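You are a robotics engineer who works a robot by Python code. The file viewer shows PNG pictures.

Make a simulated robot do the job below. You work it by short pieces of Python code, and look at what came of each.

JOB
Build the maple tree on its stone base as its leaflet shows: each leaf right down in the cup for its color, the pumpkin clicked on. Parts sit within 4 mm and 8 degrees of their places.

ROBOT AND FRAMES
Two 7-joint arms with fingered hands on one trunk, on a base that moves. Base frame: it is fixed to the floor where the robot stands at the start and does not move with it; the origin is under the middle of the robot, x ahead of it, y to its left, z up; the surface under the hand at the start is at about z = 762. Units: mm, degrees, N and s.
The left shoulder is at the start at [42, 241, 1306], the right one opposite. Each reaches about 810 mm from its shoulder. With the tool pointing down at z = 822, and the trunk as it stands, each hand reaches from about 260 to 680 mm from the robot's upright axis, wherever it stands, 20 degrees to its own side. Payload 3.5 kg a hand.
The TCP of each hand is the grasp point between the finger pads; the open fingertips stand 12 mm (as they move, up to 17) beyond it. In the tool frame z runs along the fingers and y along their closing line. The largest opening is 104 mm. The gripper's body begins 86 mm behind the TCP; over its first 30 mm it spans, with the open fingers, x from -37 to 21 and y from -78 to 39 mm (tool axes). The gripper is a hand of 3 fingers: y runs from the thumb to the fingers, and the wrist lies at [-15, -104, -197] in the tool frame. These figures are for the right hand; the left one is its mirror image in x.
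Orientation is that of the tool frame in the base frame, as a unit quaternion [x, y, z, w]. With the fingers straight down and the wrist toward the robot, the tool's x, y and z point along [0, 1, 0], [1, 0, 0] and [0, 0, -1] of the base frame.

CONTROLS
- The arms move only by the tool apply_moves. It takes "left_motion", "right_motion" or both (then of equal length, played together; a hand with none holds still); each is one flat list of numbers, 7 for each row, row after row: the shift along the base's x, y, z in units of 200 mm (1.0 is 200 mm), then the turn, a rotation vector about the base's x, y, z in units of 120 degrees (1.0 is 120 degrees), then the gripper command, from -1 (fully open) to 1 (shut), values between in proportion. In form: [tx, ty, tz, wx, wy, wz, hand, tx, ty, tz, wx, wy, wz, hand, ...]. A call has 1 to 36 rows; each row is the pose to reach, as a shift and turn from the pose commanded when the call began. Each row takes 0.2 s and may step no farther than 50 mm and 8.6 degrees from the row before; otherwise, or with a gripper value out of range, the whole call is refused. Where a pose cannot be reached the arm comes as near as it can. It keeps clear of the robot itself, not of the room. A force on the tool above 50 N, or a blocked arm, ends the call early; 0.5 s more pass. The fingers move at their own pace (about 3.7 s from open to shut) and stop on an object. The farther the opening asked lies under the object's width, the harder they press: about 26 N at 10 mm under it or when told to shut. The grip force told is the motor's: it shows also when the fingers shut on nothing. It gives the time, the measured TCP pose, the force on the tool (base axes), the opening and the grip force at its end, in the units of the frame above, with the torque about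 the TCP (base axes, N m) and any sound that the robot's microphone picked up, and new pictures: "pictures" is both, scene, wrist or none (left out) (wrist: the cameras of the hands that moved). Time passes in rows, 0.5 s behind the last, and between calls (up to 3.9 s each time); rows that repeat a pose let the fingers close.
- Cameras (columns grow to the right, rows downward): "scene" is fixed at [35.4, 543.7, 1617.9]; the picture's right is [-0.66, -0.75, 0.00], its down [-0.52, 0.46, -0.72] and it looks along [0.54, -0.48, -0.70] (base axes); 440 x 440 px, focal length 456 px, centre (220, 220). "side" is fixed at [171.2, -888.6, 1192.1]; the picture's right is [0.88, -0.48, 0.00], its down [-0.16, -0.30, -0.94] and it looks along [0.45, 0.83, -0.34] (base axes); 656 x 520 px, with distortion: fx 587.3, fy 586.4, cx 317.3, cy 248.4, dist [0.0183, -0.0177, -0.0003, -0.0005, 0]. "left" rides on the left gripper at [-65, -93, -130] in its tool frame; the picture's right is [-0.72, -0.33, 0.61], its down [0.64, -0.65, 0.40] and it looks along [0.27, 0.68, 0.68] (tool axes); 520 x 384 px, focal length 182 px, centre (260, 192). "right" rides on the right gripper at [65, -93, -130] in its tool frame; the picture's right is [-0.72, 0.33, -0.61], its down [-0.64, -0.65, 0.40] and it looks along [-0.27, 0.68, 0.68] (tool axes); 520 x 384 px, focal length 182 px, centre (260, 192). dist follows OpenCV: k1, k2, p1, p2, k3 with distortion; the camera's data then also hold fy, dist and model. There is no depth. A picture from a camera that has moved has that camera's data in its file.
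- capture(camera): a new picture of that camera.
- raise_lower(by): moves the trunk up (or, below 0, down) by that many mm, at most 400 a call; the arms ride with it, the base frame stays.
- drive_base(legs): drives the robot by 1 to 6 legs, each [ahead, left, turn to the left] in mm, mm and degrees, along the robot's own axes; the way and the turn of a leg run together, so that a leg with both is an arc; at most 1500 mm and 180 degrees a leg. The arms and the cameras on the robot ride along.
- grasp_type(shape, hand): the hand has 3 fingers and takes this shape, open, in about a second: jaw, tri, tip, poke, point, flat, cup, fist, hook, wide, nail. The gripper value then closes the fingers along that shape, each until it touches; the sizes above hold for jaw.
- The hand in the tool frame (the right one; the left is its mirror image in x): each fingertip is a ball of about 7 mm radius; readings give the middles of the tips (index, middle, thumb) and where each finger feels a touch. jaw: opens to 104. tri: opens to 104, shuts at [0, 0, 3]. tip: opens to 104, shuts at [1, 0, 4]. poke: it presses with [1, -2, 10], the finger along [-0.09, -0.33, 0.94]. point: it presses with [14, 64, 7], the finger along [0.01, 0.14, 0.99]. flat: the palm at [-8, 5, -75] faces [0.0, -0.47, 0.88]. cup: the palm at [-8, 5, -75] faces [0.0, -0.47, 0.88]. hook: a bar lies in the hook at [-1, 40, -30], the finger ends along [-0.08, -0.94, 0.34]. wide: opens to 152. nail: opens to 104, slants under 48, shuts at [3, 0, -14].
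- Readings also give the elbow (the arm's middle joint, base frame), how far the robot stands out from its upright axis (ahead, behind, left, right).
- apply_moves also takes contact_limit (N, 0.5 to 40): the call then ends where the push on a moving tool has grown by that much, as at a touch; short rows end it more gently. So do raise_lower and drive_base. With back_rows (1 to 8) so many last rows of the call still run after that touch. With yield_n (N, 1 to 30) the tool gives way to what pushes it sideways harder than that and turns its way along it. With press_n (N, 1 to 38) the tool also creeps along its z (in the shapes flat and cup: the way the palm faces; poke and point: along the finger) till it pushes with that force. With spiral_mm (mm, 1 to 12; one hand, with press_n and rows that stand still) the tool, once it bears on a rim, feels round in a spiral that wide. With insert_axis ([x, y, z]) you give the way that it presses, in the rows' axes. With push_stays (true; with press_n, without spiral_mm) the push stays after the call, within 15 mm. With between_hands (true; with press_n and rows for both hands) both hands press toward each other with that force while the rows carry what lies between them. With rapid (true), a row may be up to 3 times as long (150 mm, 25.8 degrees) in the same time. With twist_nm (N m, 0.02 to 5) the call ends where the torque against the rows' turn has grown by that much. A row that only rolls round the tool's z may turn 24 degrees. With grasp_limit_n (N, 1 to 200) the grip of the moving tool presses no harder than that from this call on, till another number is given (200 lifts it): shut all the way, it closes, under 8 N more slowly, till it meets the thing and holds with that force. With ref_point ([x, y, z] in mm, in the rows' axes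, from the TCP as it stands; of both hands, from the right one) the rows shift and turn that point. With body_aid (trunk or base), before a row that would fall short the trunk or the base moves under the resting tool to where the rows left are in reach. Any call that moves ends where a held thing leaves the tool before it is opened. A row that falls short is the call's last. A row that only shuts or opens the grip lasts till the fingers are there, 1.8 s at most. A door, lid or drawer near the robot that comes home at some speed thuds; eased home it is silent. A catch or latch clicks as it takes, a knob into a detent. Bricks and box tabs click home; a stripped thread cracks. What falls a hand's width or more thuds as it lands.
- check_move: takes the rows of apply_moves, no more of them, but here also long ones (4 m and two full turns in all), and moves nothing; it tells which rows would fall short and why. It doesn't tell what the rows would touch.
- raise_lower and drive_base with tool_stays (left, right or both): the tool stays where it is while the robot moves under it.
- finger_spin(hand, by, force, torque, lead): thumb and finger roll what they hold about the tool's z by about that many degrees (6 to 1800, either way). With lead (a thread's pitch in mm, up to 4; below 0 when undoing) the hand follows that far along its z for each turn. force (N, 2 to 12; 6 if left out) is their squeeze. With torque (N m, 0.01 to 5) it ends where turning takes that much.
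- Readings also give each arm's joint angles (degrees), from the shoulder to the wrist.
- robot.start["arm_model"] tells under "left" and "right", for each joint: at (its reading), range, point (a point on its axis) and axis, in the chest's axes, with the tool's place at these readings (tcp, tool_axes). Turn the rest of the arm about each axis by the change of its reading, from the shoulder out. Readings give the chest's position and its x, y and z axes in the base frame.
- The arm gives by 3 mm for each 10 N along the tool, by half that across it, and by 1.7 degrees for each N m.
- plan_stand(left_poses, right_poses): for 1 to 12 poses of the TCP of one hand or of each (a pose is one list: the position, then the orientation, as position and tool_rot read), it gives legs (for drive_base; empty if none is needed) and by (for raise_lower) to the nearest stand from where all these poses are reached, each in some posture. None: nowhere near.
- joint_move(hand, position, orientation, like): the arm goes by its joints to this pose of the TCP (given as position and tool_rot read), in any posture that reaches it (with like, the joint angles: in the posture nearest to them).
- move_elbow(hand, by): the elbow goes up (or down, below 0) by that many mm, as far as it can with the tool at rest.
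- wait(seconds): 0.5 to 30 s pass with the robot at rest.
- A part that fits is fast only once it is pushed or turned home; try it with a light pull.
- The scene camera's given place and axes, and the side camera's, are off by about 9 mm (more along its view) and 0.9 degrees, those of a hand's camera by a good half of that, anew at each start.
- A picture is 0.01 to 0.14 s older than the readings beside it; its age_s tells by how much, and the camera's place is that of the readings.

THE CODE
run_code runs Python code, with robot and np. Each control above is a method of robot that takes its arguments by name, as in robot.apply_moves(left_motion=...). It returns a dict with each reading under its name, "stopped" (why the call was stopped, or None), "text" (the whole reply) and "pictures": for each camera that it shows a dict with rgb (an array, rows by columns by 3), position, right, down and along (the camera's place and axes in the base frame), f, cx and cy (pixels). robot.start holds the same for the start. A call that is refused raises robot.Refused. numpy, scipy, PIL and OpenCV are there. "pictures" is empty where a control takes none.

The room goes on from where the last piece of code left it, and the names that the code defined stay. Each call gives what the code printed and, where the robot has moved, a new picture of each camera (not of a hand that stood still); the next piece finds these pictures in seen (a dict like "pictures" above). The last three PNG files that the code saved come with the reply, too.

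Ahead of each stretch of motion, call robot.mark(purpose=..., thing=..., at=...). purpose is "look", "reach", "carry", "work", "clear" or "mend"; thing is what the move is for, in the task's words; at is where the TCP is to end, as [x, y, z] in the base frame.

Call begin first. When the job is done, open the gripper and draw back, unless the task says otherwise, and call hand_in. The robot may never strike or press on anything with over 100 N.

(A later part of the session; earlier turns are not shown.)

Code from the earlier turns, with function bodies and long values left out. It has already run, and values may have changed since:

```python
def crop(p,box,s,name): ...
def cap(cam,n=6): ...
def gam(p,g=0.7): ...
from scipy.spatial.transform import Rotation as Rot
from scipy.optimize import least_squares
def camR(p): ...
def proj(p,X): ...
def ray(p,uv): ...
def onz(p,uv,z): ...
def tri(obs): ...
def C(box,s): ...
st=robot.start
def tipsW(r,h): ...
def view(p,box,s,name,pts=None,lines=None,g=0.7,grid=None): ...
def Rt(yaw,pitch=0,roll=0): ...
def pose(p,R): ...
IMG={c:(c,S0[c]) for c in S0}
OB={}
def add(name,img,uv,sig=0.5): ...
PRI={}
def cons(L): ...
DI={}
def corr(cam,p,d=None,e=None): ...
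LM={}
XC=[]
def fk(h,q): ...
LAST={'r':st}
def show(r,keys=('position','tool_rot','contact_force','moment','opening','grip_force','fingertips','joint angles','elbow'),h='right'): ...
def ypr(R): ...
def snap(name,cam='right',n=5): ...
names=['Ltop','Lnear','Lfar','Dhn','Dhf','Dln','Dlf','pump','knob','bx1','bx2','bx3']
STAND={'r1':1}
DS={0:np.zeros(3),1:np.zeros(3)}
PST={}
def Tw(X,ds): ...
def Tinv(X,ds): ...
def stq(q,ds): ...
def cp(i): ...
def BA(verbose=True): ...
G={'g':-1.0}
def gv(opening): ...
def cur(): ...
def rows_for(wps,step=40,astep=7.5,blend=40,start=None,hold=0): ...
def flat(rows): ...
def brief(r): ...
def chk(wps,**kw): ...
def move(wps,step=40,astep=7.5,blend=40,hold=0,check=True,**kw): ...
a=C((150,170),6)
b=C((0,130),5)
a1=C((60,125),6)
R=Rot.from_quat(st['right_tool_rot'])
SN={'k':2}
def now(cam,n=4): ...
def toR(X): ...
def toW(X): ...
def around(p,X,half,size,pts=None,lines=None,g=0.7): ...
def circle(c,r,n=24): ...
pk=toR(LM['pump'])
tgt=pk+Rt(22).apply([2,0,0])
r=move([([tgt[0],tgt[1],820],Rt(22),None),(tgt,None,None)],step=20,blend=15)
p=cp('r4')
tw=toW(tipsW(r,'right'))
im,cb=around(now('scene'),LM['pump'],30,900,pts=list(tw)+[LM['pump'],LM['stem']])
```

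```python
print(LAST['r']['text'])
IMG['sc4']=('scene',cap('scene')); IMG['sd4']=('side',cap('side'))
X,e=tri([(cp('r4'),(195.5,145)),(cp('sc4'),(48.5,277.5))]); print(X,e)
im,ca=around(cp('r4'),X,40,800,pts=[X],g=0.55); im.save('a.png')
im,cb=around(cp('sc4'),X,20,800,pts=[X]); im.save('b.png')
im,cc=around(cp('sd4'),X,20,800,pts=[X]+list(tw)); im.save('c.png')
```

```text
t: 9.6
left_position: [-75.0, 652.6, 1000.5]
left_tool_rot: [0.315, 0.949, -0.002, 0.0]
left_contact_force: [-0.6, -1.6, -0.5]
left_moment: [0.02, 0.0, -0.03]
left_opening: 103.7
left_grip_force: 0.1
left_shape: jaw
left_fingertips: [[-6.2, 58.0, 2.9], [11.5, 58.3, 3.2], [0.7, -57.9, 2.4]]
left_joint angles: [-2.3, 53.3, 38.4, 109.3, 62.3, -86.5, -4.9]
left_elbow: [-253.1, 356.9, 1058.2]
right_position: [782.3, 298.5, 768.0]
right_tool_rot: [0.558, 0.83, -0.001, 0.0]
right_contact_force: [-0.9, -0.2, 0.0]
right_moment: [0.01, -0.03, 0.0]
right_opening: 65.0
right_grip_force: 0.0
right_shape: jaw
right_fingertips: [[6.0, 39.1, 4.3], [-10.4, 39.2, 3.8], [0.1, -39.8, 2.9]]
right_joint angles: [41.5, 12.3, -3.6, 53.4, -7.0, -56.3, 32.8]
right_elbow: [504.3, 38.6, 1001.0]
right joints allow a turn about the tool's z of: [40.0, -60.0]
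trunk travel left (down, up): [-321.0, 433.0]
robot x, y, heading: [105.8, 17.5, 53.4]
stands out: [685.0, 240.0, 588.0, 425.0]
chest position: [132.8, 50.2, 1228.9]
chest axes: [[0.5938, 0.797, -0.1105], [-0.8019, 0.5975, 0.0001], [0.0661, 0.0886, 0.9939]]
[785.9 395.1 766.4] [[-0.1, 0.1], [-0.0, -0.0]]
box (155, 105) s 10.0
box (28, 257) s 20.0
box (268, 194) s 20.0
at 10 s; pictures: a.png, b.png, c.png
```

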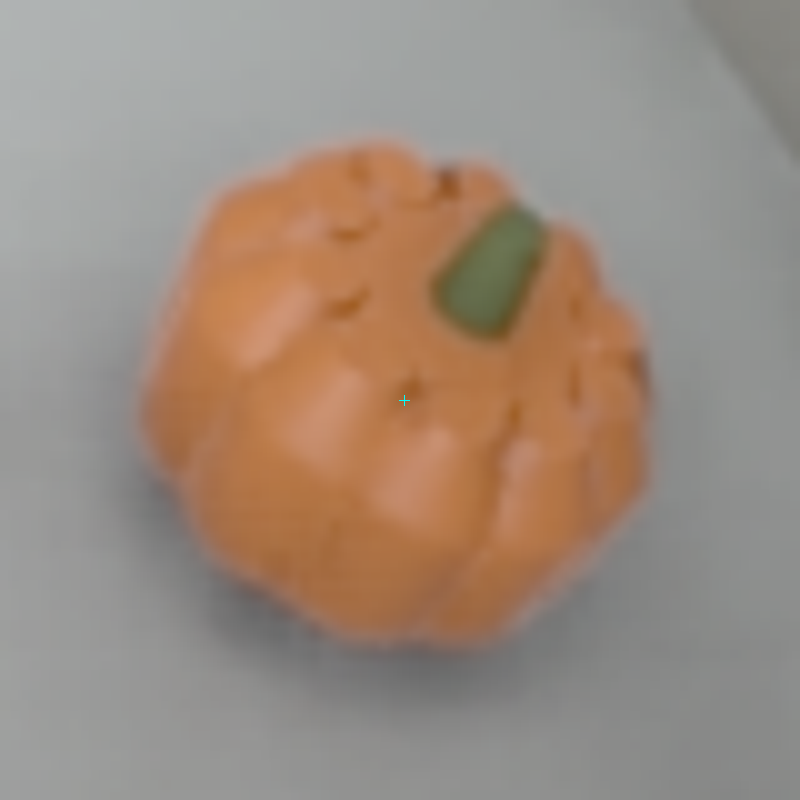

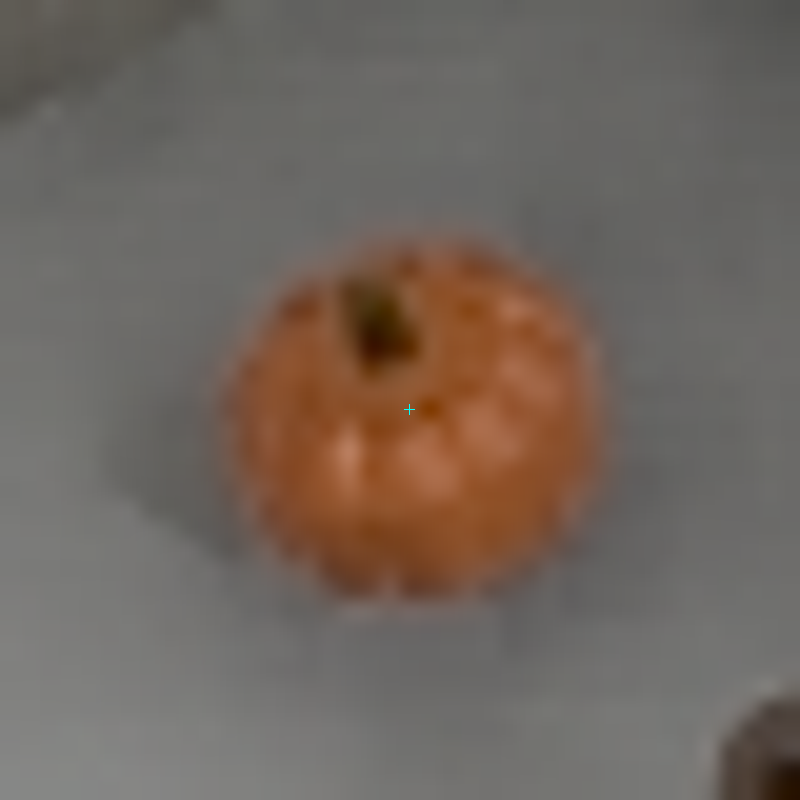

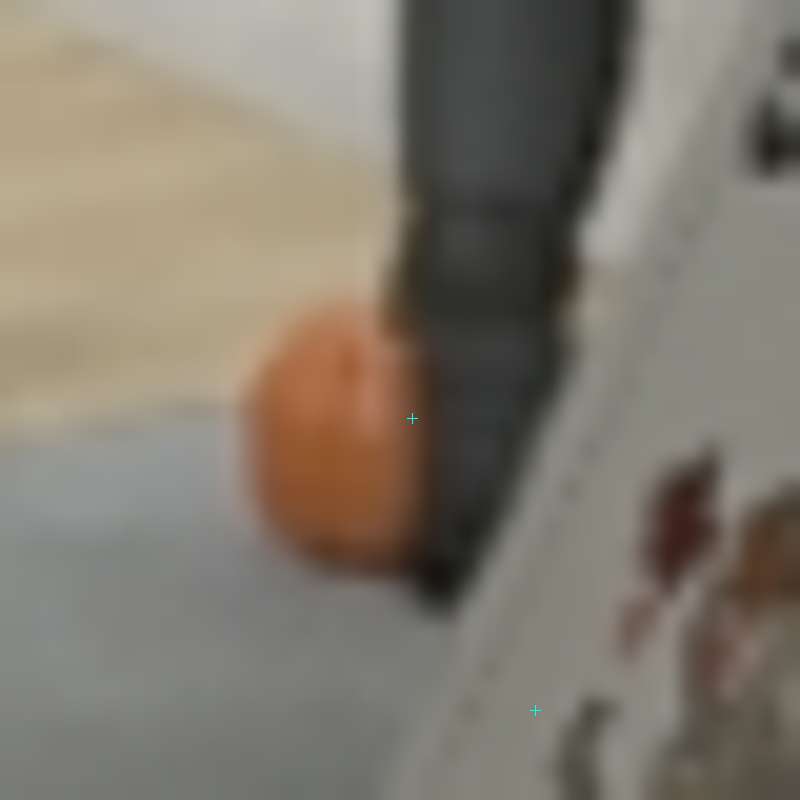

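```python
add('pump2','r4',ca(400,395)); add('pump2','sc4',cb(413,420)); PRI['pump2']=(np.array([786,395,765.5]),[1e3,1e3,1.5])
robot.mark(purpose='mend',thing='pumpkin',at=[784,397,815])
move([([781,300,812],Rt(22),None),([779,324,818],None,None)],step=20,blend=15)
def drive_w(dx,dy,turn=0):
    h=np.radians(LAST['r']['robot x, y, heading'][2]); v=np.array([dx*np.cos(h)+dy*np.sin(h),-dx*np.sin(h)+dy*np.cos(h)])
    if turn:
        th=np.radians(turn); v=np.linalg.solve(np.array([[np.sin(th),-(1-np.cos(th))],[1-np.cos(th),np.sin(th)]])/th,v)
    r=robot.drive_base(legs=[[float(v[0]),float(v[1]),turn]]); brief(r); print(r['robot x, y, heading'],r['left_position'])
    k=SN['k']; DS[k+1]=DS[k]*0.5; SN['k']=k+1; return r
def snap(name,cam='right',n=5):
    IMG[name]=(cam,cap(cam,n))
    if cam in('left','right'): STAND[name]=SN['k']
    return cp(name)
r=drive_w(4,72)
p=snap('r5'); tw=toW(tipsW(r,'right'))
im,ca=around(p,X,55,990,pts=list(tw)+[X],lines=[circle(X,21)],g=0.55); im.save('a.png')
```

```text
t 11.3 stop: None | pos [779.5, 322.8, 820.5] ypr [21.6, 0.16, -0.03] F [0.3, 1.2, -0.2] M [-0.02, 0.05, 0.0] open 65.0 grip 0.1
    tips [[6.0, 39.1, 4.3], [-10.4, 39.2, 3.8], [0.1, -39.8, 2.9]] q [45.3, 12.3, -6.7, 58.2, -6.1, -64.9, 34.2] elbow [513.6, 53.9, 1012.1] chest [132.7, 50.3, 1228.5]
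     right joints allow a turn about the tool's z of [40.0, -60.0]
t 12.6 stop: None | pos [784.4, 395.2, 819.6] ypr [21.7, 0.16, -0.03] F [-0.1, 0.1, -0.1] M [-0.02, 0.02, -0.01] open 65.0 grip 0.1
    tips [[6.0, 39.1, 4.3], [-10.4, 39.2, 3.8], [0.1, -39.8, 2.9]] q [45.3, 12.3, -6.7, 58.2, -6.1, -64.9, 34.1] elbow [517.0, 125.0, 1012.5] chest [138.2, 122.6, 1227.3]
[113.7, 90.1, 53.4] [-70.9, 724.9, 999.8]
box (171, 193) s 9.0
at 13 s; pictures: scene, right, left, side, a.png
```

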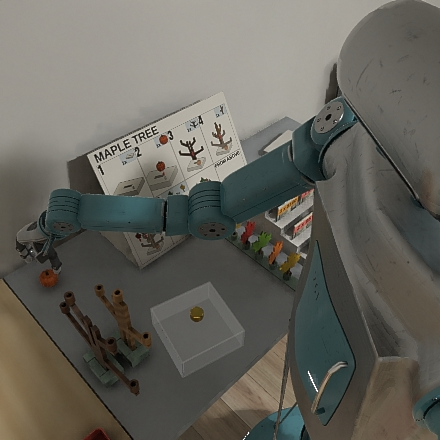

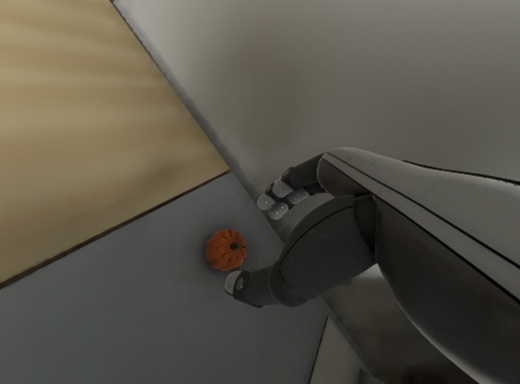

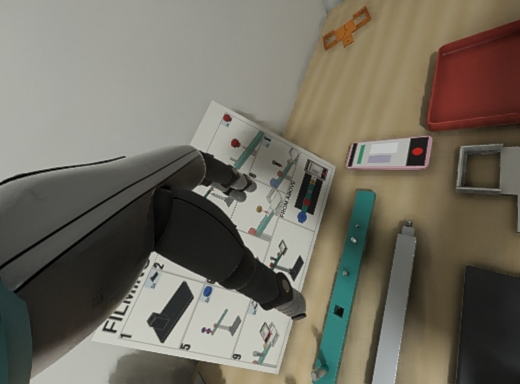

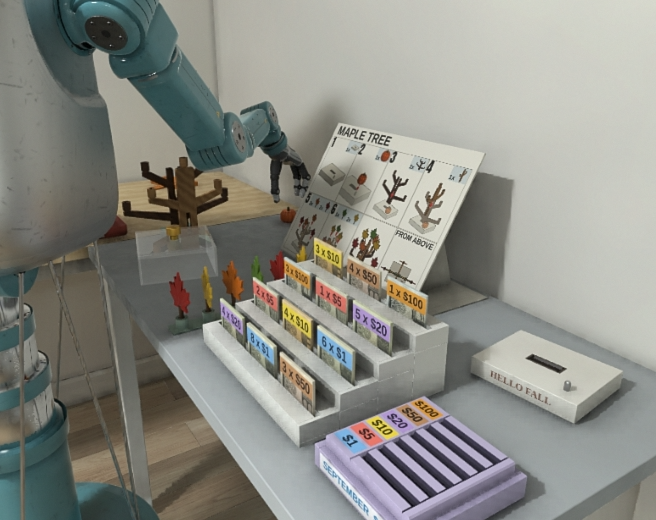

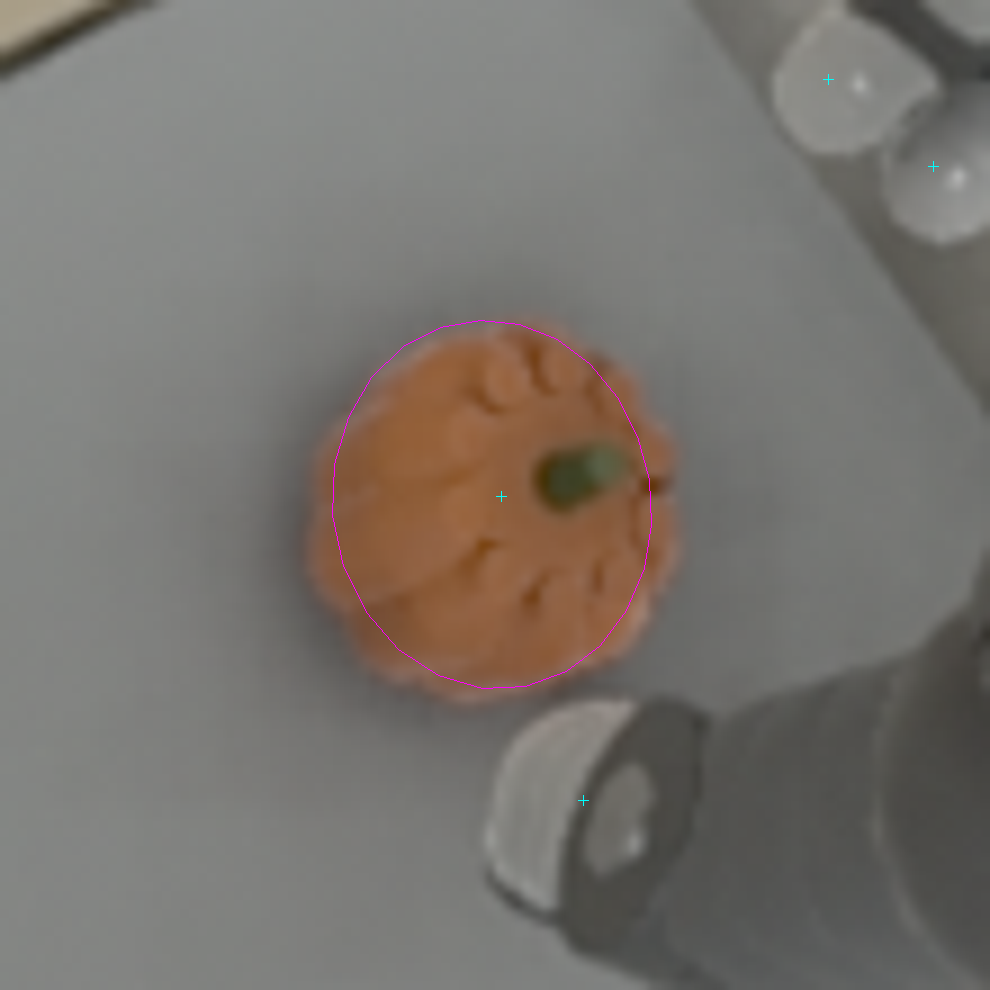

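```python
add('pump2','r5',ca(497,508))
pk=toR(onz(p,ca(499,506),765.5)); print(pk)
tgt=pk+Rt(22).apply([2,0,0]); tgt[2]=770
robot.mark(purpose='reach',thing='pumpkin',at=[float(x) for x in tgt])
r=move([(tgt,Rt(22),None)],step=14,blend=15)
p=snap('r6'); tw=toW(tipsW(r,'right'))
im,ca=around(p,X,55,990,pts=list(tw)+[X],lines=[circle(X,21)],g=0.55); im.save('a.png')
```

```text
[784.1 394.2 765.5]
t 13.9 stop: None | pos [781.8, 394.7, 770.5] ypr [22.17, -0.1, -0.06] F [-0.4, 0.7, 0.4] M [0.02, 0.01, -0.02] open 65.0 grip 0.0
    tips [[6.0, 39.1, 4.3], [-10.4, 39.2, 3.8], [0.1, -39.8, 2.9]] q [46.0, 11.0, -7.4, 46.7, -7.8, -54.4, 36.4] elbow [511.6, 133.0, 1010.9] chest [138.4, 122.5, 1227.3]
     right joints allow a turn about the tool's z of [30.0, -50.0]
box (203, 180) s 9.0
at 14 s; pictures: scene, right, side, a.png
```

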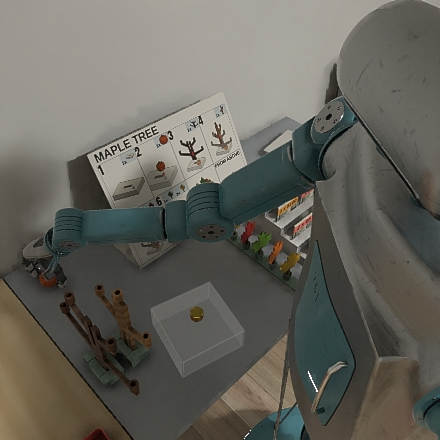

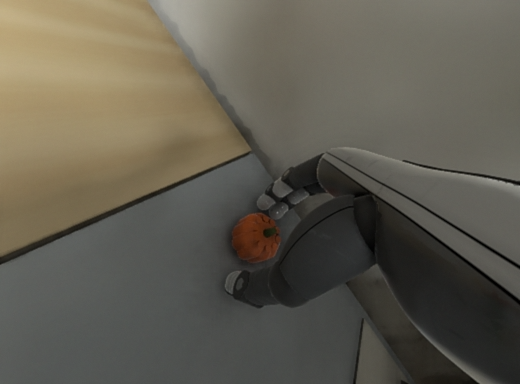

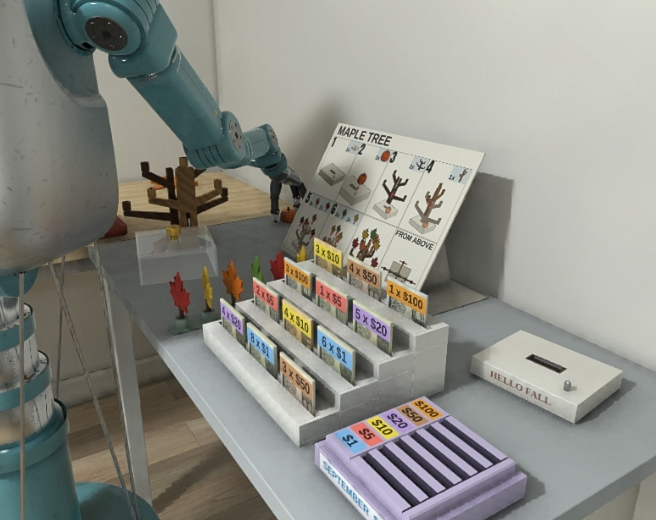

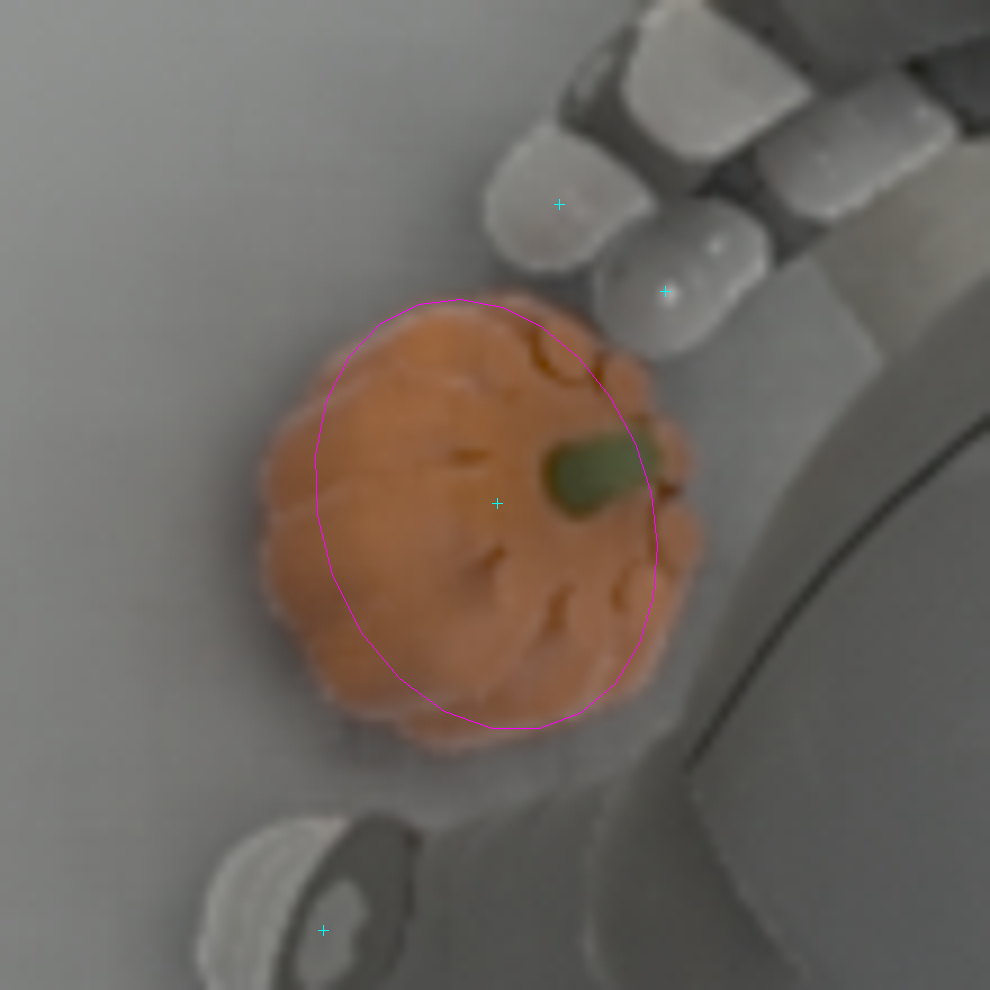

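```python
def grip(opening,n=1,**kw):
    g=gv(opening); r=robot.apply_moves(right_motion=[0,0,0,0,0,0,g]*n,**kw); G['g']=g; brief(r); return r
add('pump2','r6',ca(483,520))
r=grip(28,n=2)
p=snap('r7'); tw=toW(tipsW(r,'right'))
im,ca=around(p,X,55,990,pts=list(tw)+[X],lines=[circle(X,21)],g=0.55); im.save('a.png')
im,cb=around(now('side'),X,25,800,pts=list(tw)+[X]); im.save('b.png')
```

```text
t 15.6 stop: None | pos [781.8, 394.8, 770.7] ypr [22.17, -0.1, -0.06] F [-0.7, -0.1, -0.1] M [-0.01, 0.05, 0.04] open 34.0 grip 10.6
    tips [[5.7, 23.4, 3.5], [-10.7, 23.1, 4.3], [-0.2, -25.8, 3.2]] q [46.0, 11.0, -7.4, 46.8, -7.8, -54.5, 36.4] elbow [511.6, 133.0, 1010.9] chest [138.4, 122.5, 1227.3]
     left_mean force [0.08, 0.09, 0.0]
     right_mean force [0.0, -0.02, 0.25]
     right_touch [[4.9, 18.5, 3.7], [-9.8, 17.9, 3.8], [-2.2, -21.5, 3.3]]
     right joints allow a turn about the tool's z of [30.0, -50.0]
box (203, 181) s 9.0
box (263, 189) s 16.0
at 16 s; pictures: scene, right, side, a.png, b.png
```

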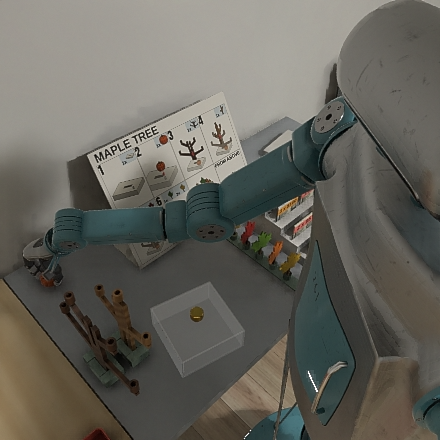

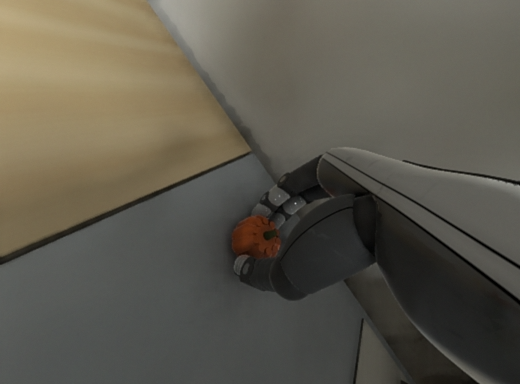

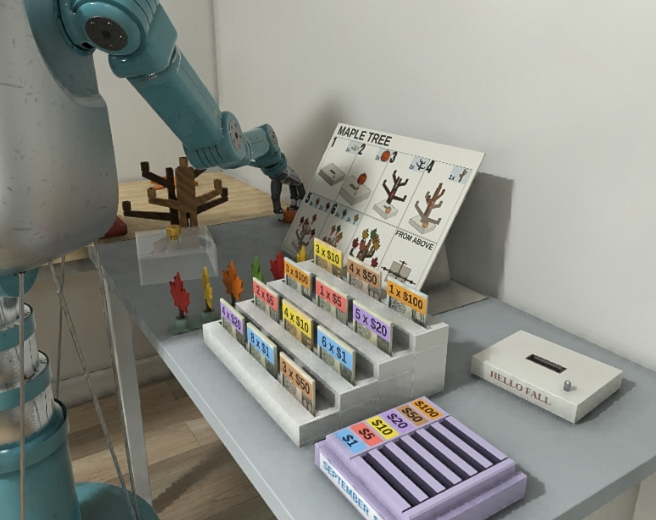

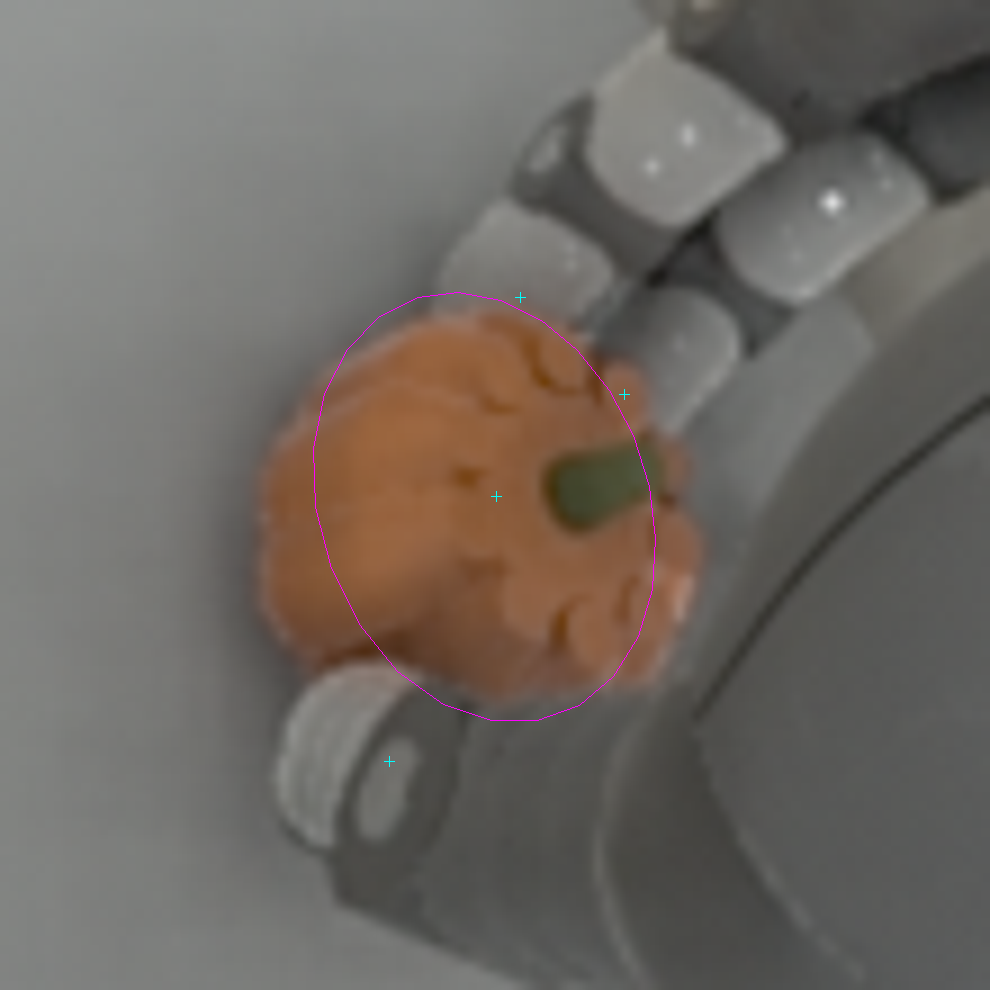

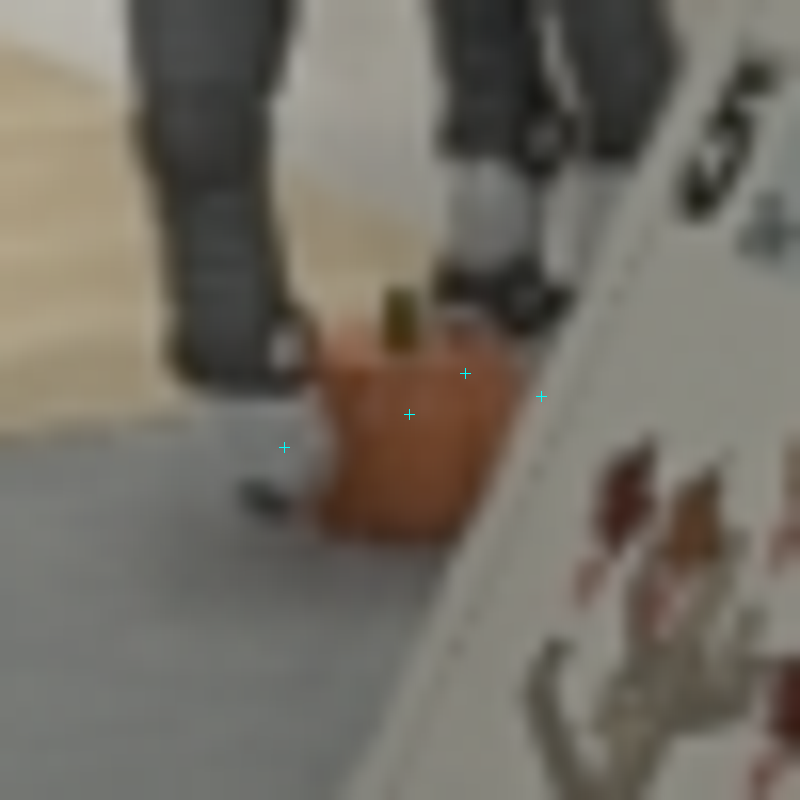

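```python
robot.mark(purpose='carry',thing='pumpkin',at=[738,-488,796])
G['g']=gv(22)
move([([780,394,840],None,None),([700,345,890],None,None)],step=30,blend=30)
r=robot.raise_lower(by=80); brief(r)
r=drive_w(0,-122)
chk([([710,-100,980],Rt(5),None),([730,-450,960],Rt(-15),None),([738,-486,860],None,None)])
```

```text
t 17.5 stop: None | pos [700.2, 345.2, 887.7] ypr [22.18, 0.06, -0.1] F [0.5, 0.0, -1.2] M [0.02, 0.02, 0.02] open 30.7 grip 14.7
    tips [[6.5, 22.5, 3.6], [-11.0, 21.5, 4.6], [-0.2, -25.8, 3.2]] q [30.1, 12.6, -5.1, 98.6, -6.5, -90.5, 32.8] elbow [479.6, 75.5, 967.5] chest [138.4, 122.5, 1227.3]
     right_touch [[4.6, 18.7, 4.0], [-10.3, 18.0, 4.9], [-0.8, -20.8, 2.9]]
     right joints allow a turn about the tool's z of [110.0, -130.0]
t 19.1 stop: None | pos [700.9, 346.0, 969.0] ypr [22.17, -0.1, -0.06] F [-0.7, 0.3, 0.3] M [-0.03, 0.0, -0.01] open 31.6 grip 17.6
    tips [[6.5, 22.5, 3.6], [-11.0, 21.5, 4.6], [-0.2, -25.8, 3.2]] q [30.3, 5.7, 0.9, 93.2, -12.4, -87.3, 26.1] elbow [453.0, 90.3, 1050.1] chest [128.3, 108.9, 1306.5]
     right_touch [[4.8, 17.8, 3.9], [-8.8, 17.2, 3.5], [-1.0, -21.2, 3.1]]
t 20.6 stop: None | pos [701.1, 224.4, 970.2] ypr [22.18, 0.06, -0.1] F [0.3, -0.1, -0.1] M [0.04, 0.0, 0.0] open 31.6 grip 17.2
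    tips [[6.5, 22.5, 3.6], [-11.0, 21.5, 4.6], [-0.2, -25.8, 3.2]] q [30.4, 5.7, 0.8, 93.2, -12.4, -87.4, 26.1] elbow [451.9, -30.0, 1051.4] chest [127.5, -10.8, 1308.6]
     right_touch [[4.8, 18.1, 3.5], [-10.4, 18.1, 3.7], [-1.1, -21.1, 2.0]]
[114.2, -27.9, 53.3] [-69.3, 604.9, 1082.1]
21 {'stopped': None, 'text': 'every row is in reach\nright fingertips at the last pose, as now bent (base frame): [[761.0, -484.0, 855.0], [756.0, -500.0, 855.0], [713.0, -477.0, 856.0]]', 'every row is in reach': '', 'right fingertips at the last pose, as now bent (base frame)': [[761.0, -484.0, 855.0], [756.0, -500.0, 855.0], [713.0, -477.0, 856.0]]}
at 21 s; pictures: scene, right, left, side
```

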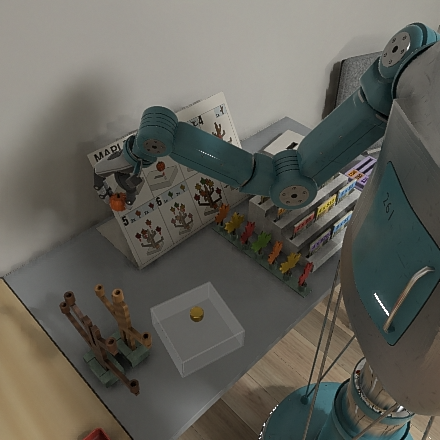

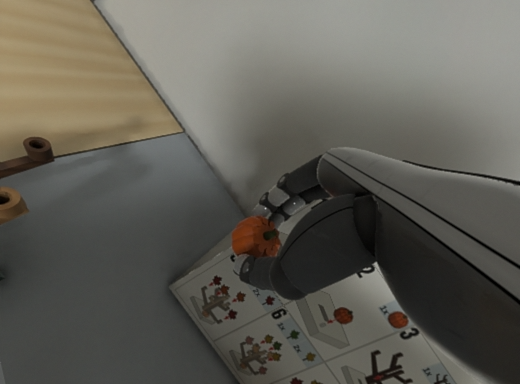

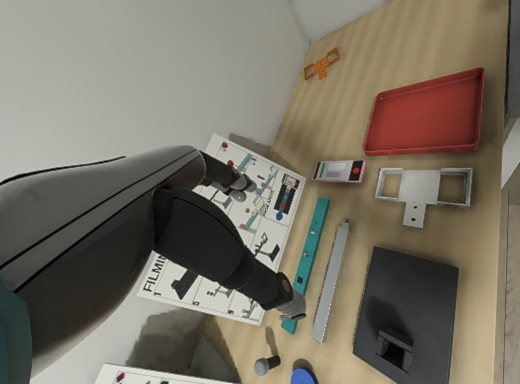

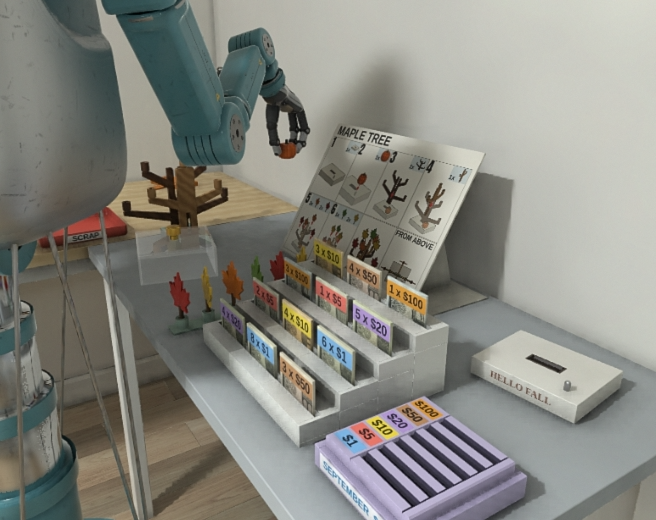

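```python
r=move([([705,-100,975],Rt(0),None),([730,-440,945],Rt(-25),None),([738,-486,850],None,None)],step=42,blend=60)
p=snap('r8'); snap('sd8','side'); snap('sc8','scene'); tw=toW(tipsW(r,'right'))
def TW(v,r=None):
    r=r or LAST['r']; return toW(Rot.from_quat(r['right_tool_rot']).apply(np.array(v,float))+r['right_position'])
bn=['B1','B2','B3','B4','slot','peg']
pc=TW([-1.7,-1,4])
im,ca=around(p,LM['peg'],110,1320,pts=list(tw)+[LM[n] for n in bn],lines=[circle(pc,21)],g=0.7); im.save('a.png')
im,cb=around(cp('sd8'),LM['peg']+[0,0,30],60,1080,pts=list(tw)+[LM[n] for n in bn],lines=[circle(pc,21)]); im.save('b.png')
```

```text
t 25.3 stop: None | pos [738.4, -483.3, 850.4] ypr [-25.32, -0.1, 0.06] F [0.0, 0.1, 0.0] M [0.0, 0.0, 0.02] open 31.1 grip 15.2
    tips [[6.5, 22.5, 3.6], [-11.0, 21.5, 4.6], [-0.2, -25.8, 3.2]] q [-24.4, 26.1, 77.5, 69.9, 31.6, -52.6, 1.9] elbow [391.8, -325.2, 1072.0] chest [128.0, -10.4, 1307.3]
     right_touch [[4.0, 16.2, 3.7], [-9.2, 17.9, 4.0], [-0.7, -21.8, 3.1]]
     right joints allow a turn about the tool's z of [100.0, -50.0]
box (117, 140) s 6.0
box (510, 300) s 9.0
at 25 s; pictures: scene, right, side, a.png, b.png
```

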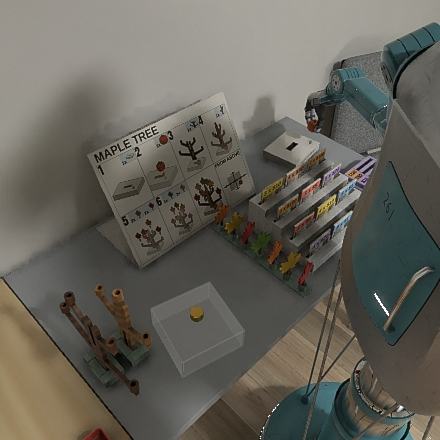

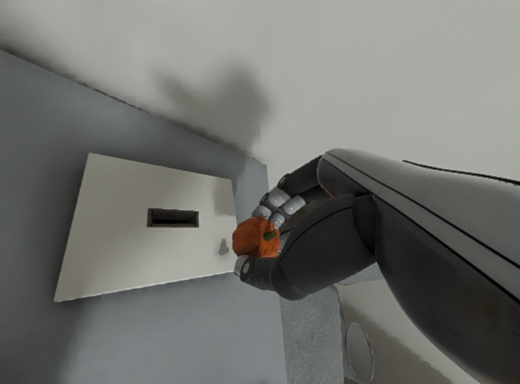

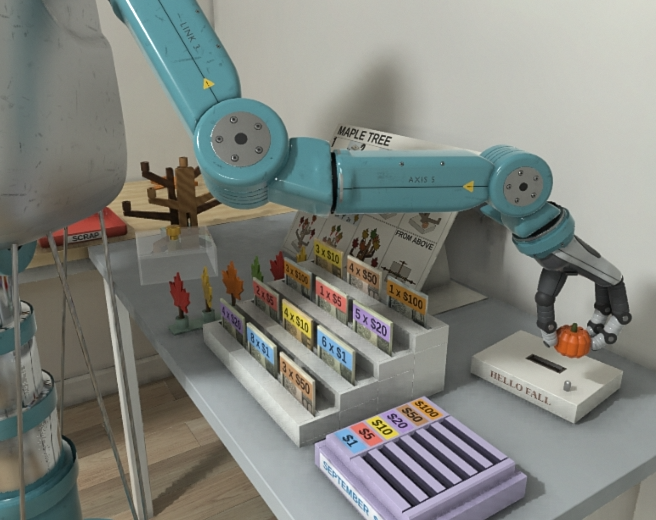

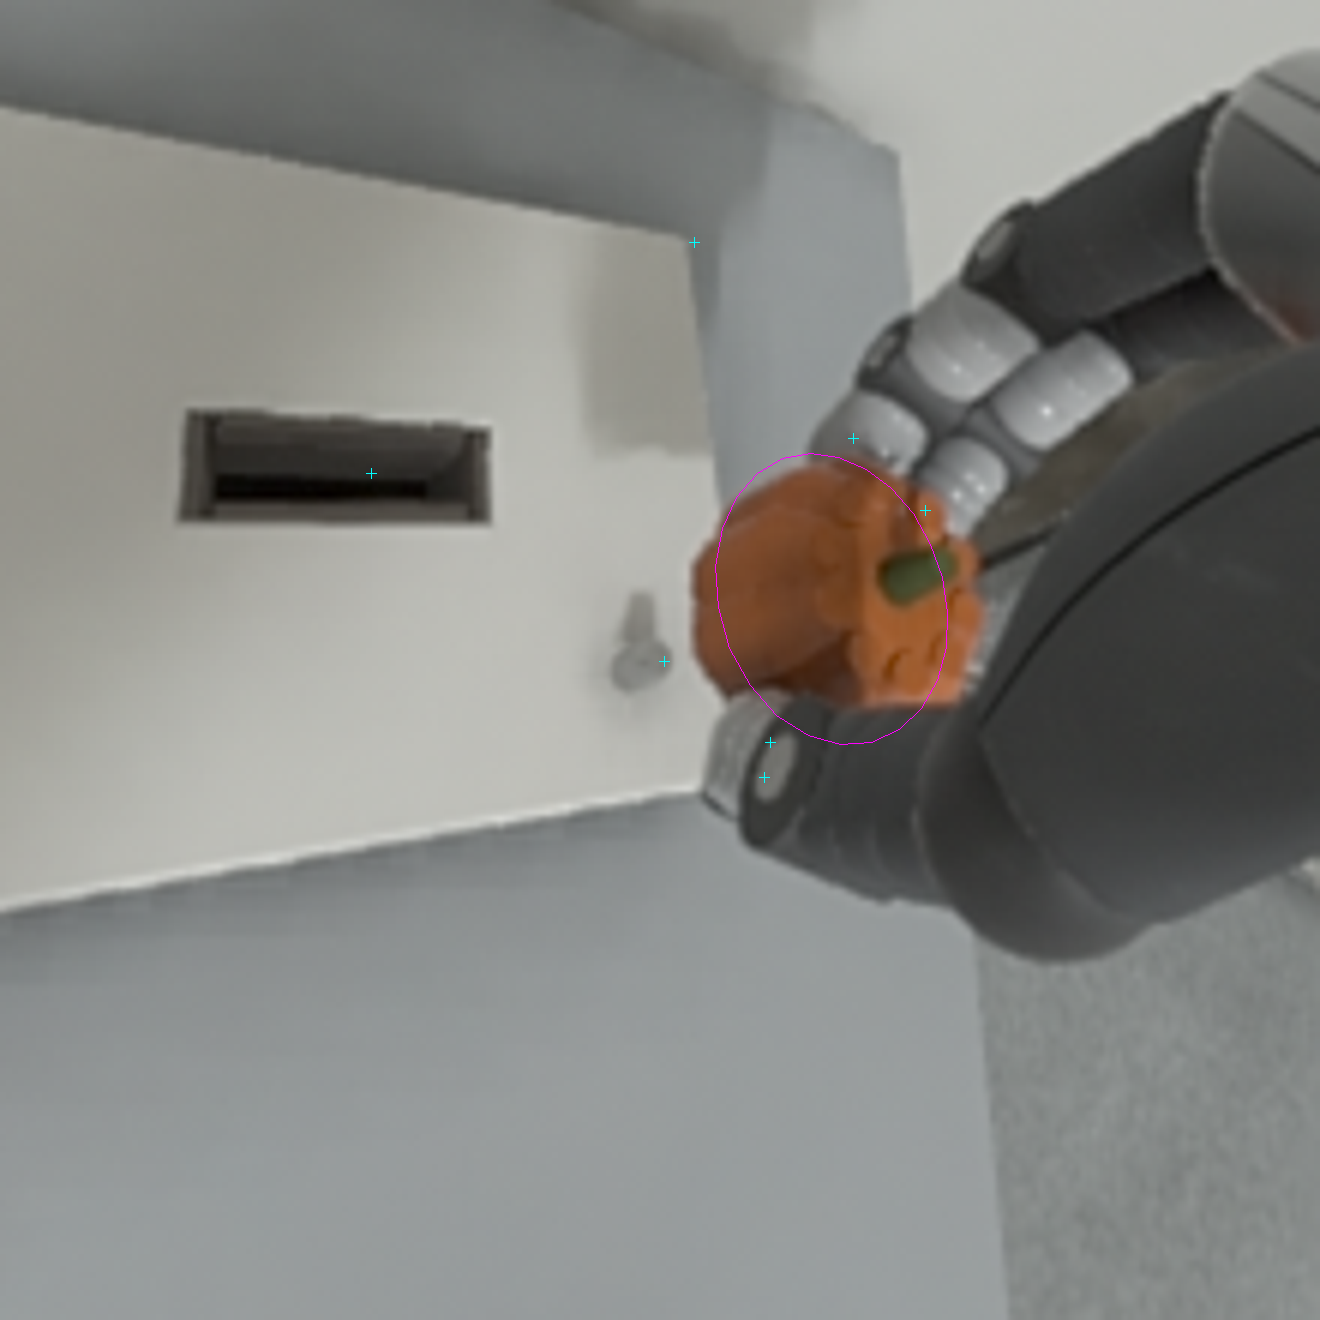

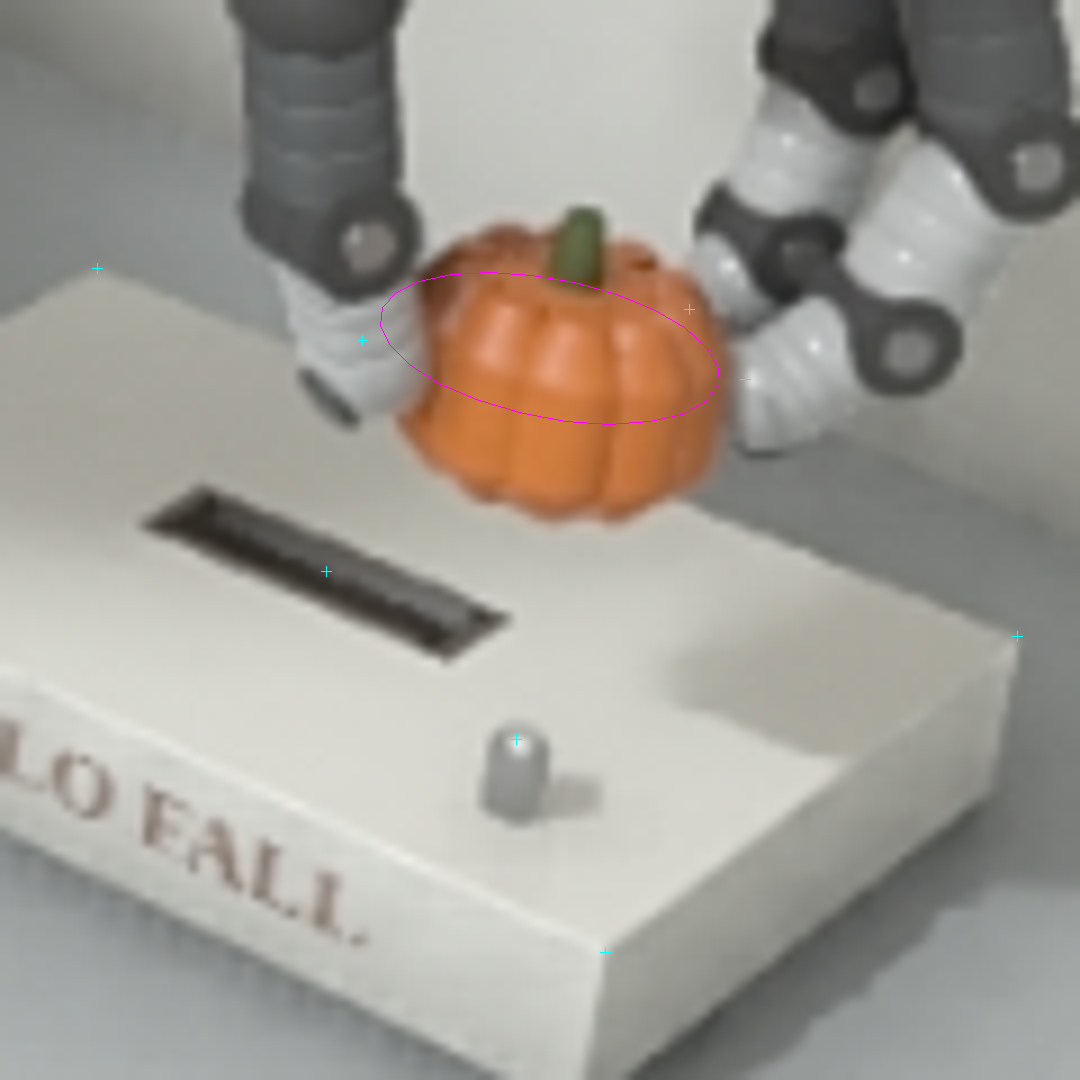

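```python
from scipy.ndimage import map_coordinates, gaussian_filter
def edge_fit(p,a,b,w=3,t0=0.12,t1=0.88,n=30):
    g=gaussian_filter(p['f32'].mean(2),0.6); a=np.array(a,float);b=np.array(b,float); d=(b-a)/np.linalg.norm(b-a); nn=np.array([-d[1],d[0]])
    s=np.arange(-w,w+.01,0.1); pts=[]
    for t in np.linspace(t0,t1,n):
        c=a+(b-a)*t; xy=c+s[:,None]*nn; v=map_coordinates(g,[xy[:,1]-.5,xy[:,0]-.5],order=3); gr=np.abs(np.gradient(v)); k=gr.argmax(); pts.append((t,s[k]))
    pts=np.array(pts); fit=least_squares(lambda x:x[0]*(1-pts[:,0])+x[1]*pts[:,0]-pts[:,1],[0,0],loss='cauchy',f_scale=0.3).x
    A=np.append(a+fit[0]*nn,1);B=np.append(b+fit[1]*nn,1); return np.cross(A,B)
def isect(l,m): x=np.cross(l,m); return x[:2]/x[2]
def quad(p,Q,w=2,rng=None):
    L=[edge_fit(p,Q[i],Q[(i+1)%4],w,*(rng[i] if rng else (0.12,0.88))) for i in range(4)]
    return [isect(L[i-1],L[i]) for i in range(4)]
p=cp('r8'); q=cp('sd8')
Q=quad(p,[(89,152),ca(686,236),ca(750,786),(54,302)],2.5,[(.05,.95),(.05,.45),(.12,.95),(.05,.95)]); print(np.round(Q,2).tolist())
for n,uv in zip(['B1','B2','B3','B4'],Q): add(n,'r8',uv,0.4)
Q=quad(p,[ca(186,408),ca(492,428),ca(493,525),ca(177,522)],1.3); print(np.round(Q,2).tolist())
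for n,uv in zip(['S1','S2','S3','S4'],Q): add(n,'r8',uv,0.3)
Q=quad(q,[cb(203,484),cb(514,619),cb(447,664),cb(138,523)],1.3); print(np.round(Q,2).tolist())
for n,uv in zip(['S1','S2','S3','S4'],Q): add(n,'sd8',uv,0.3)
add('peg','r8',ca(650,660),0.7); add('peg','sd8',cb(520,747),0.4); OB['peg'].pop('side')
add('pegb','sd8',cb(513,806),0.4); add('pegb','r8',ca(634,665),0.7)
add('stb8','r8',ca(899,582),0.6); add('stb8','sd8',cb(577,280),0.5)
add('pc8','r8',ca(837,607),1); add('pc8','sd8',cb(565,372),0.7)
r=LAST['r']; tr=tipsW(r,'right')
for n,k,uv in [('th8',2,cb(372,355)),('mid8',1,cb(772,395))]:
    PRI[n]=(tr[k],[2,2,2]); PST[n]=4; LM[n]=tr[k].copy(); add(n,'sd8',uv,1)
def c1(L):
    r=list((L['S1']+L['S2']+L['S3']+L['S4']-4*L['slot'])/4/0.1)+list((L['B1']+L['B2']+L['B3']+L['B4']-4*L['slot'])/4/0.3)
    r+=[(L[n][2]-L['slot'][2])/0.2 for n in('S1','S2','S3','S4','pegb','B1','B2','B3','B4')]+list((L['peg']-L['pegb'])[:2]/0.1)
    r+=list((L['S1']+L['S3']-L['S2']-L['S4'])[:2]/0.1)
    return r
XC.append(c1)
import types
src_noise=[.6,.6,.6,.08,.08,.08]
BA.__code__=BA.__code__.replace(co_consts=tuple(
   (c.replace(co_consts=tuple((1.,1.,1.,.15,.15,.15) if k==(.6,.6,.6,.08,.08,.08) else k for k in c.co_consts)) if isinstance(c,types.CodeType) else c) for c in BA.__code__.co_consts))
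BA(['B1','B2','B3','B4','S1','S2','S3','S4','slot','peg','pegb','stb8','pc8','pump2','B3b','Ltop','Dhn'])
print(DI)
def toT(X,r=None):
    r=r or LAST['r']; return Rot.from_quat(r['right_tool_rot']).inv().apply(toR(X)-r['right_position'])
print(toT(LM['pc8']),toT(LM['stb8']))
u=LM['B1']+LM['B4']-LM['B2']-LM['B3']; print('yaw',np.degrees(np.arctan2(u[1],u[0]))-90,np.linalg.norm(u)/2,np.linalg.norm(LM['B1']-LM['B4']),np.linalg.norm(LM['S1']-LM['S2']),np.linalg.norm(LM['S1']-LM['S4']))
```

```text
[[88.86, 152.5], [231.26, 179.63], [242.58, 270.08], [52.95, 302.96]]
[[147.92, 207.84], [198.58, 211.19], [198.88, 227.71], [146.75, 227.09]]
[[532.55, 353.86], [567.53, 368.62], [559.76, 373.51], [525.36, 358.32]]
cost 53.08557875424631 284
scene [-5.17, 2.83, -10.38, 0.28, -1.05, 0.98] [2.36, 2.06, 1.74, 0.11, 0.12, 0.1]
side [-2.19, 2.17, -3.43, -0.3, -0.2, -0.3] [1.63, 1.53, 2.37, 0.09, 0.1, 0.09]
left [1.11, -1.0, 11.07, -0.08, 0.19, -0.21] [1.25, 1.27, 1.71, 0.18, 0.18, 0.16]
right [-0.4, -3.97, 12.46, -0.16, -0.04, -0.19] [0.87, 0.87, 0.99, 0.15, 0.14, 0.13]
stand 1 [1.98, -0.25, -0.19] [1.95, 1.75, 0.22]
stand 2 [1.22, 0.18, -0.23] [1.83, 1.26, 0.22]
stand 3 [2.11, 0.93, -0.12] [4.61, 2.63, 0.64]
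stand 4 [0.03, -3.35, 0.05] [2.62, 1.92, 0.27]
Ltop [516.6 349.9 946.7] [1.  0.9 1. ] {}
Dhn [447.1 409.7 932.8] [1. 1. 1.] {'left': [1.0, -0.0]}
B1 [ 809.5 -347.1  777.1] [1.4 1.4 1. ] {}
B2 [ 839.2 -493.8  777.1] [1.5 1.7 1. ] {}
B3 [ 721.1 -517.7  777.1] [1.4 1.6 1. ] {}
peg [ 738.7 -488.5  786.5] [1.4 1.5 1.1] {}
slot [ 765.5 -432.5  777.1] [1.4 1.4 1. ] {}
B4 [ 691.4 -371.   777.1] [1.3 1.4 1. ] {'scene': [-1.6, 0.5]}
B3b [ 721.3 -517.7  751.4] [1.4 1.6 1. ] {}
rth0 [ 430.1 -237.  1064.9] [0.7 0.8 0.7] {'right': [0.5, -2.3]}
lth0 [ 339.1  528.6 1079.8] [0.8 0.8 0.8] {'left': [-1.1, -0.8]}
pump2 [786.  395.  765.5] [1.9 1.4 1.3] {}
S1 [ 770.1 -405.9  777.1] [1.4 1.4 1. ] {}
S2 [ 779.6 -455.2  777.1] [1.4 1.5 1. ] {}
S3 [ 760.8 -459.   777.1] [1.4 1.5 1. ] {}
S4 [ 751.3 -409.7  777.1] [1.3 1.4 1. ] {}
pegb [ 738.7 -488.5  777.2] [1.4 1.5 1. ] {'r8': [-1.3, 0.6]}
stb8 [ 735.5 -487.7  858.9] [1.4 1.6 1. ] {}
pc8 [ 735.4 -487.8  845. ] [1.5 1.6 1.2] {}
{'left': array([ 0.1, -0.1,  0.3, -0. ,  0. , -0. ]), 'right': array([-0.1,  0.1,  0.3,  0. , -0. , -0.1]), 'r1': array([ 0.6, -0.3, -0.6,  0. , -0. ,  0. ]), 'r2': array([-0.1, -0.8, -0.6, -0.1,  0. , -0. ]), 'r3': array([ 0.1,  0.2,  0.3,  0. , -0. ,  0. ]), 'r4': array([-0.2,  0.2, -0. ,  0. ,  0. ,  0. ]), 'r5': array([-0.3,  0.1, -0.1,  0. ,  0. , -0. ]), 'r6': array([ 0.4, -0.1,  0. , -0. , -0. ,  0. ]), 'r8': array([-0.4,  0.3,  0.9, -0. , -0. ,  0. ])}
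[-2.6 -2.5  5.4] [-2.5 -2.6 -8.5]
yaw 11.440668257107177 149.65848809132643 120.49570394537251 50.153454214254324 19.14585402919281
at 25 s; pictures: none, as the robot has not moved
```

```python
def rel(d,R=None,g=None): 
    p0,R0=cur(); return (p0+np.array(d,float),R,g)
r=move([rel([3.1,-0.8,-20]),rel([3.1,-0.8,-38])],step=15,blend=5)
p=snap('r9'); q=snap('sd9','side'); tw=toW(tipsW(r,'right')); pc=TW([-2.5,-2.5,5.4])
bn=['B1','B2','B3','B4','S1','S2','S3','S4','peg','pegb']
axis=[LM['pegb'],LM['pegb']+[0,0,60]]
im,ca=around(p,LM['peg'],110,1320,pts=[LM[n] for n in bn],lines=[axis],g=0.7); im.save('a.png')
im,cb=around(q,LM['peg']+[0,0,15],35,1050,pts=[LM[n] for n in bn],lines=[axis,circle([*LM['peg'][:2],pc[2]],21)]); im.save('b.png'); print(pc)
```

```text
t 26.5 stop: None | pos [742.8, -485.0, 812.0] ypr [-25.32, -0.1, 0.06] F [-0.4, 0.1, 0.0] M [0.0, -0.01, -0.02] open 31.9 grip 17.7
    tips [[5.8, 21.2, 3.6], [-10.7, 22.1, 2.8], [-1.3, -25.2, 3.2]] q [-21.5, 28.0, 75.3, 59.3, 32.7, -44.8, -2.0] elbow [403.7, -321.8, 1073.9] chest [127.9, -10.4, 1307.3]
     right_touch [[4.7, 16.6, 4.4], [-9.7, 17.5, 4.2], [-1.7, -21.2, 3.0]]
     right joints allow a turn about the tool's z of [80.0, -40.0]
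box (132, 135) s 6.0
box (534, 337) s 15.0
[ 739.9 -489.4  806.6]
at 27 s; pictures: scene, right, side, a.png, b.png
```

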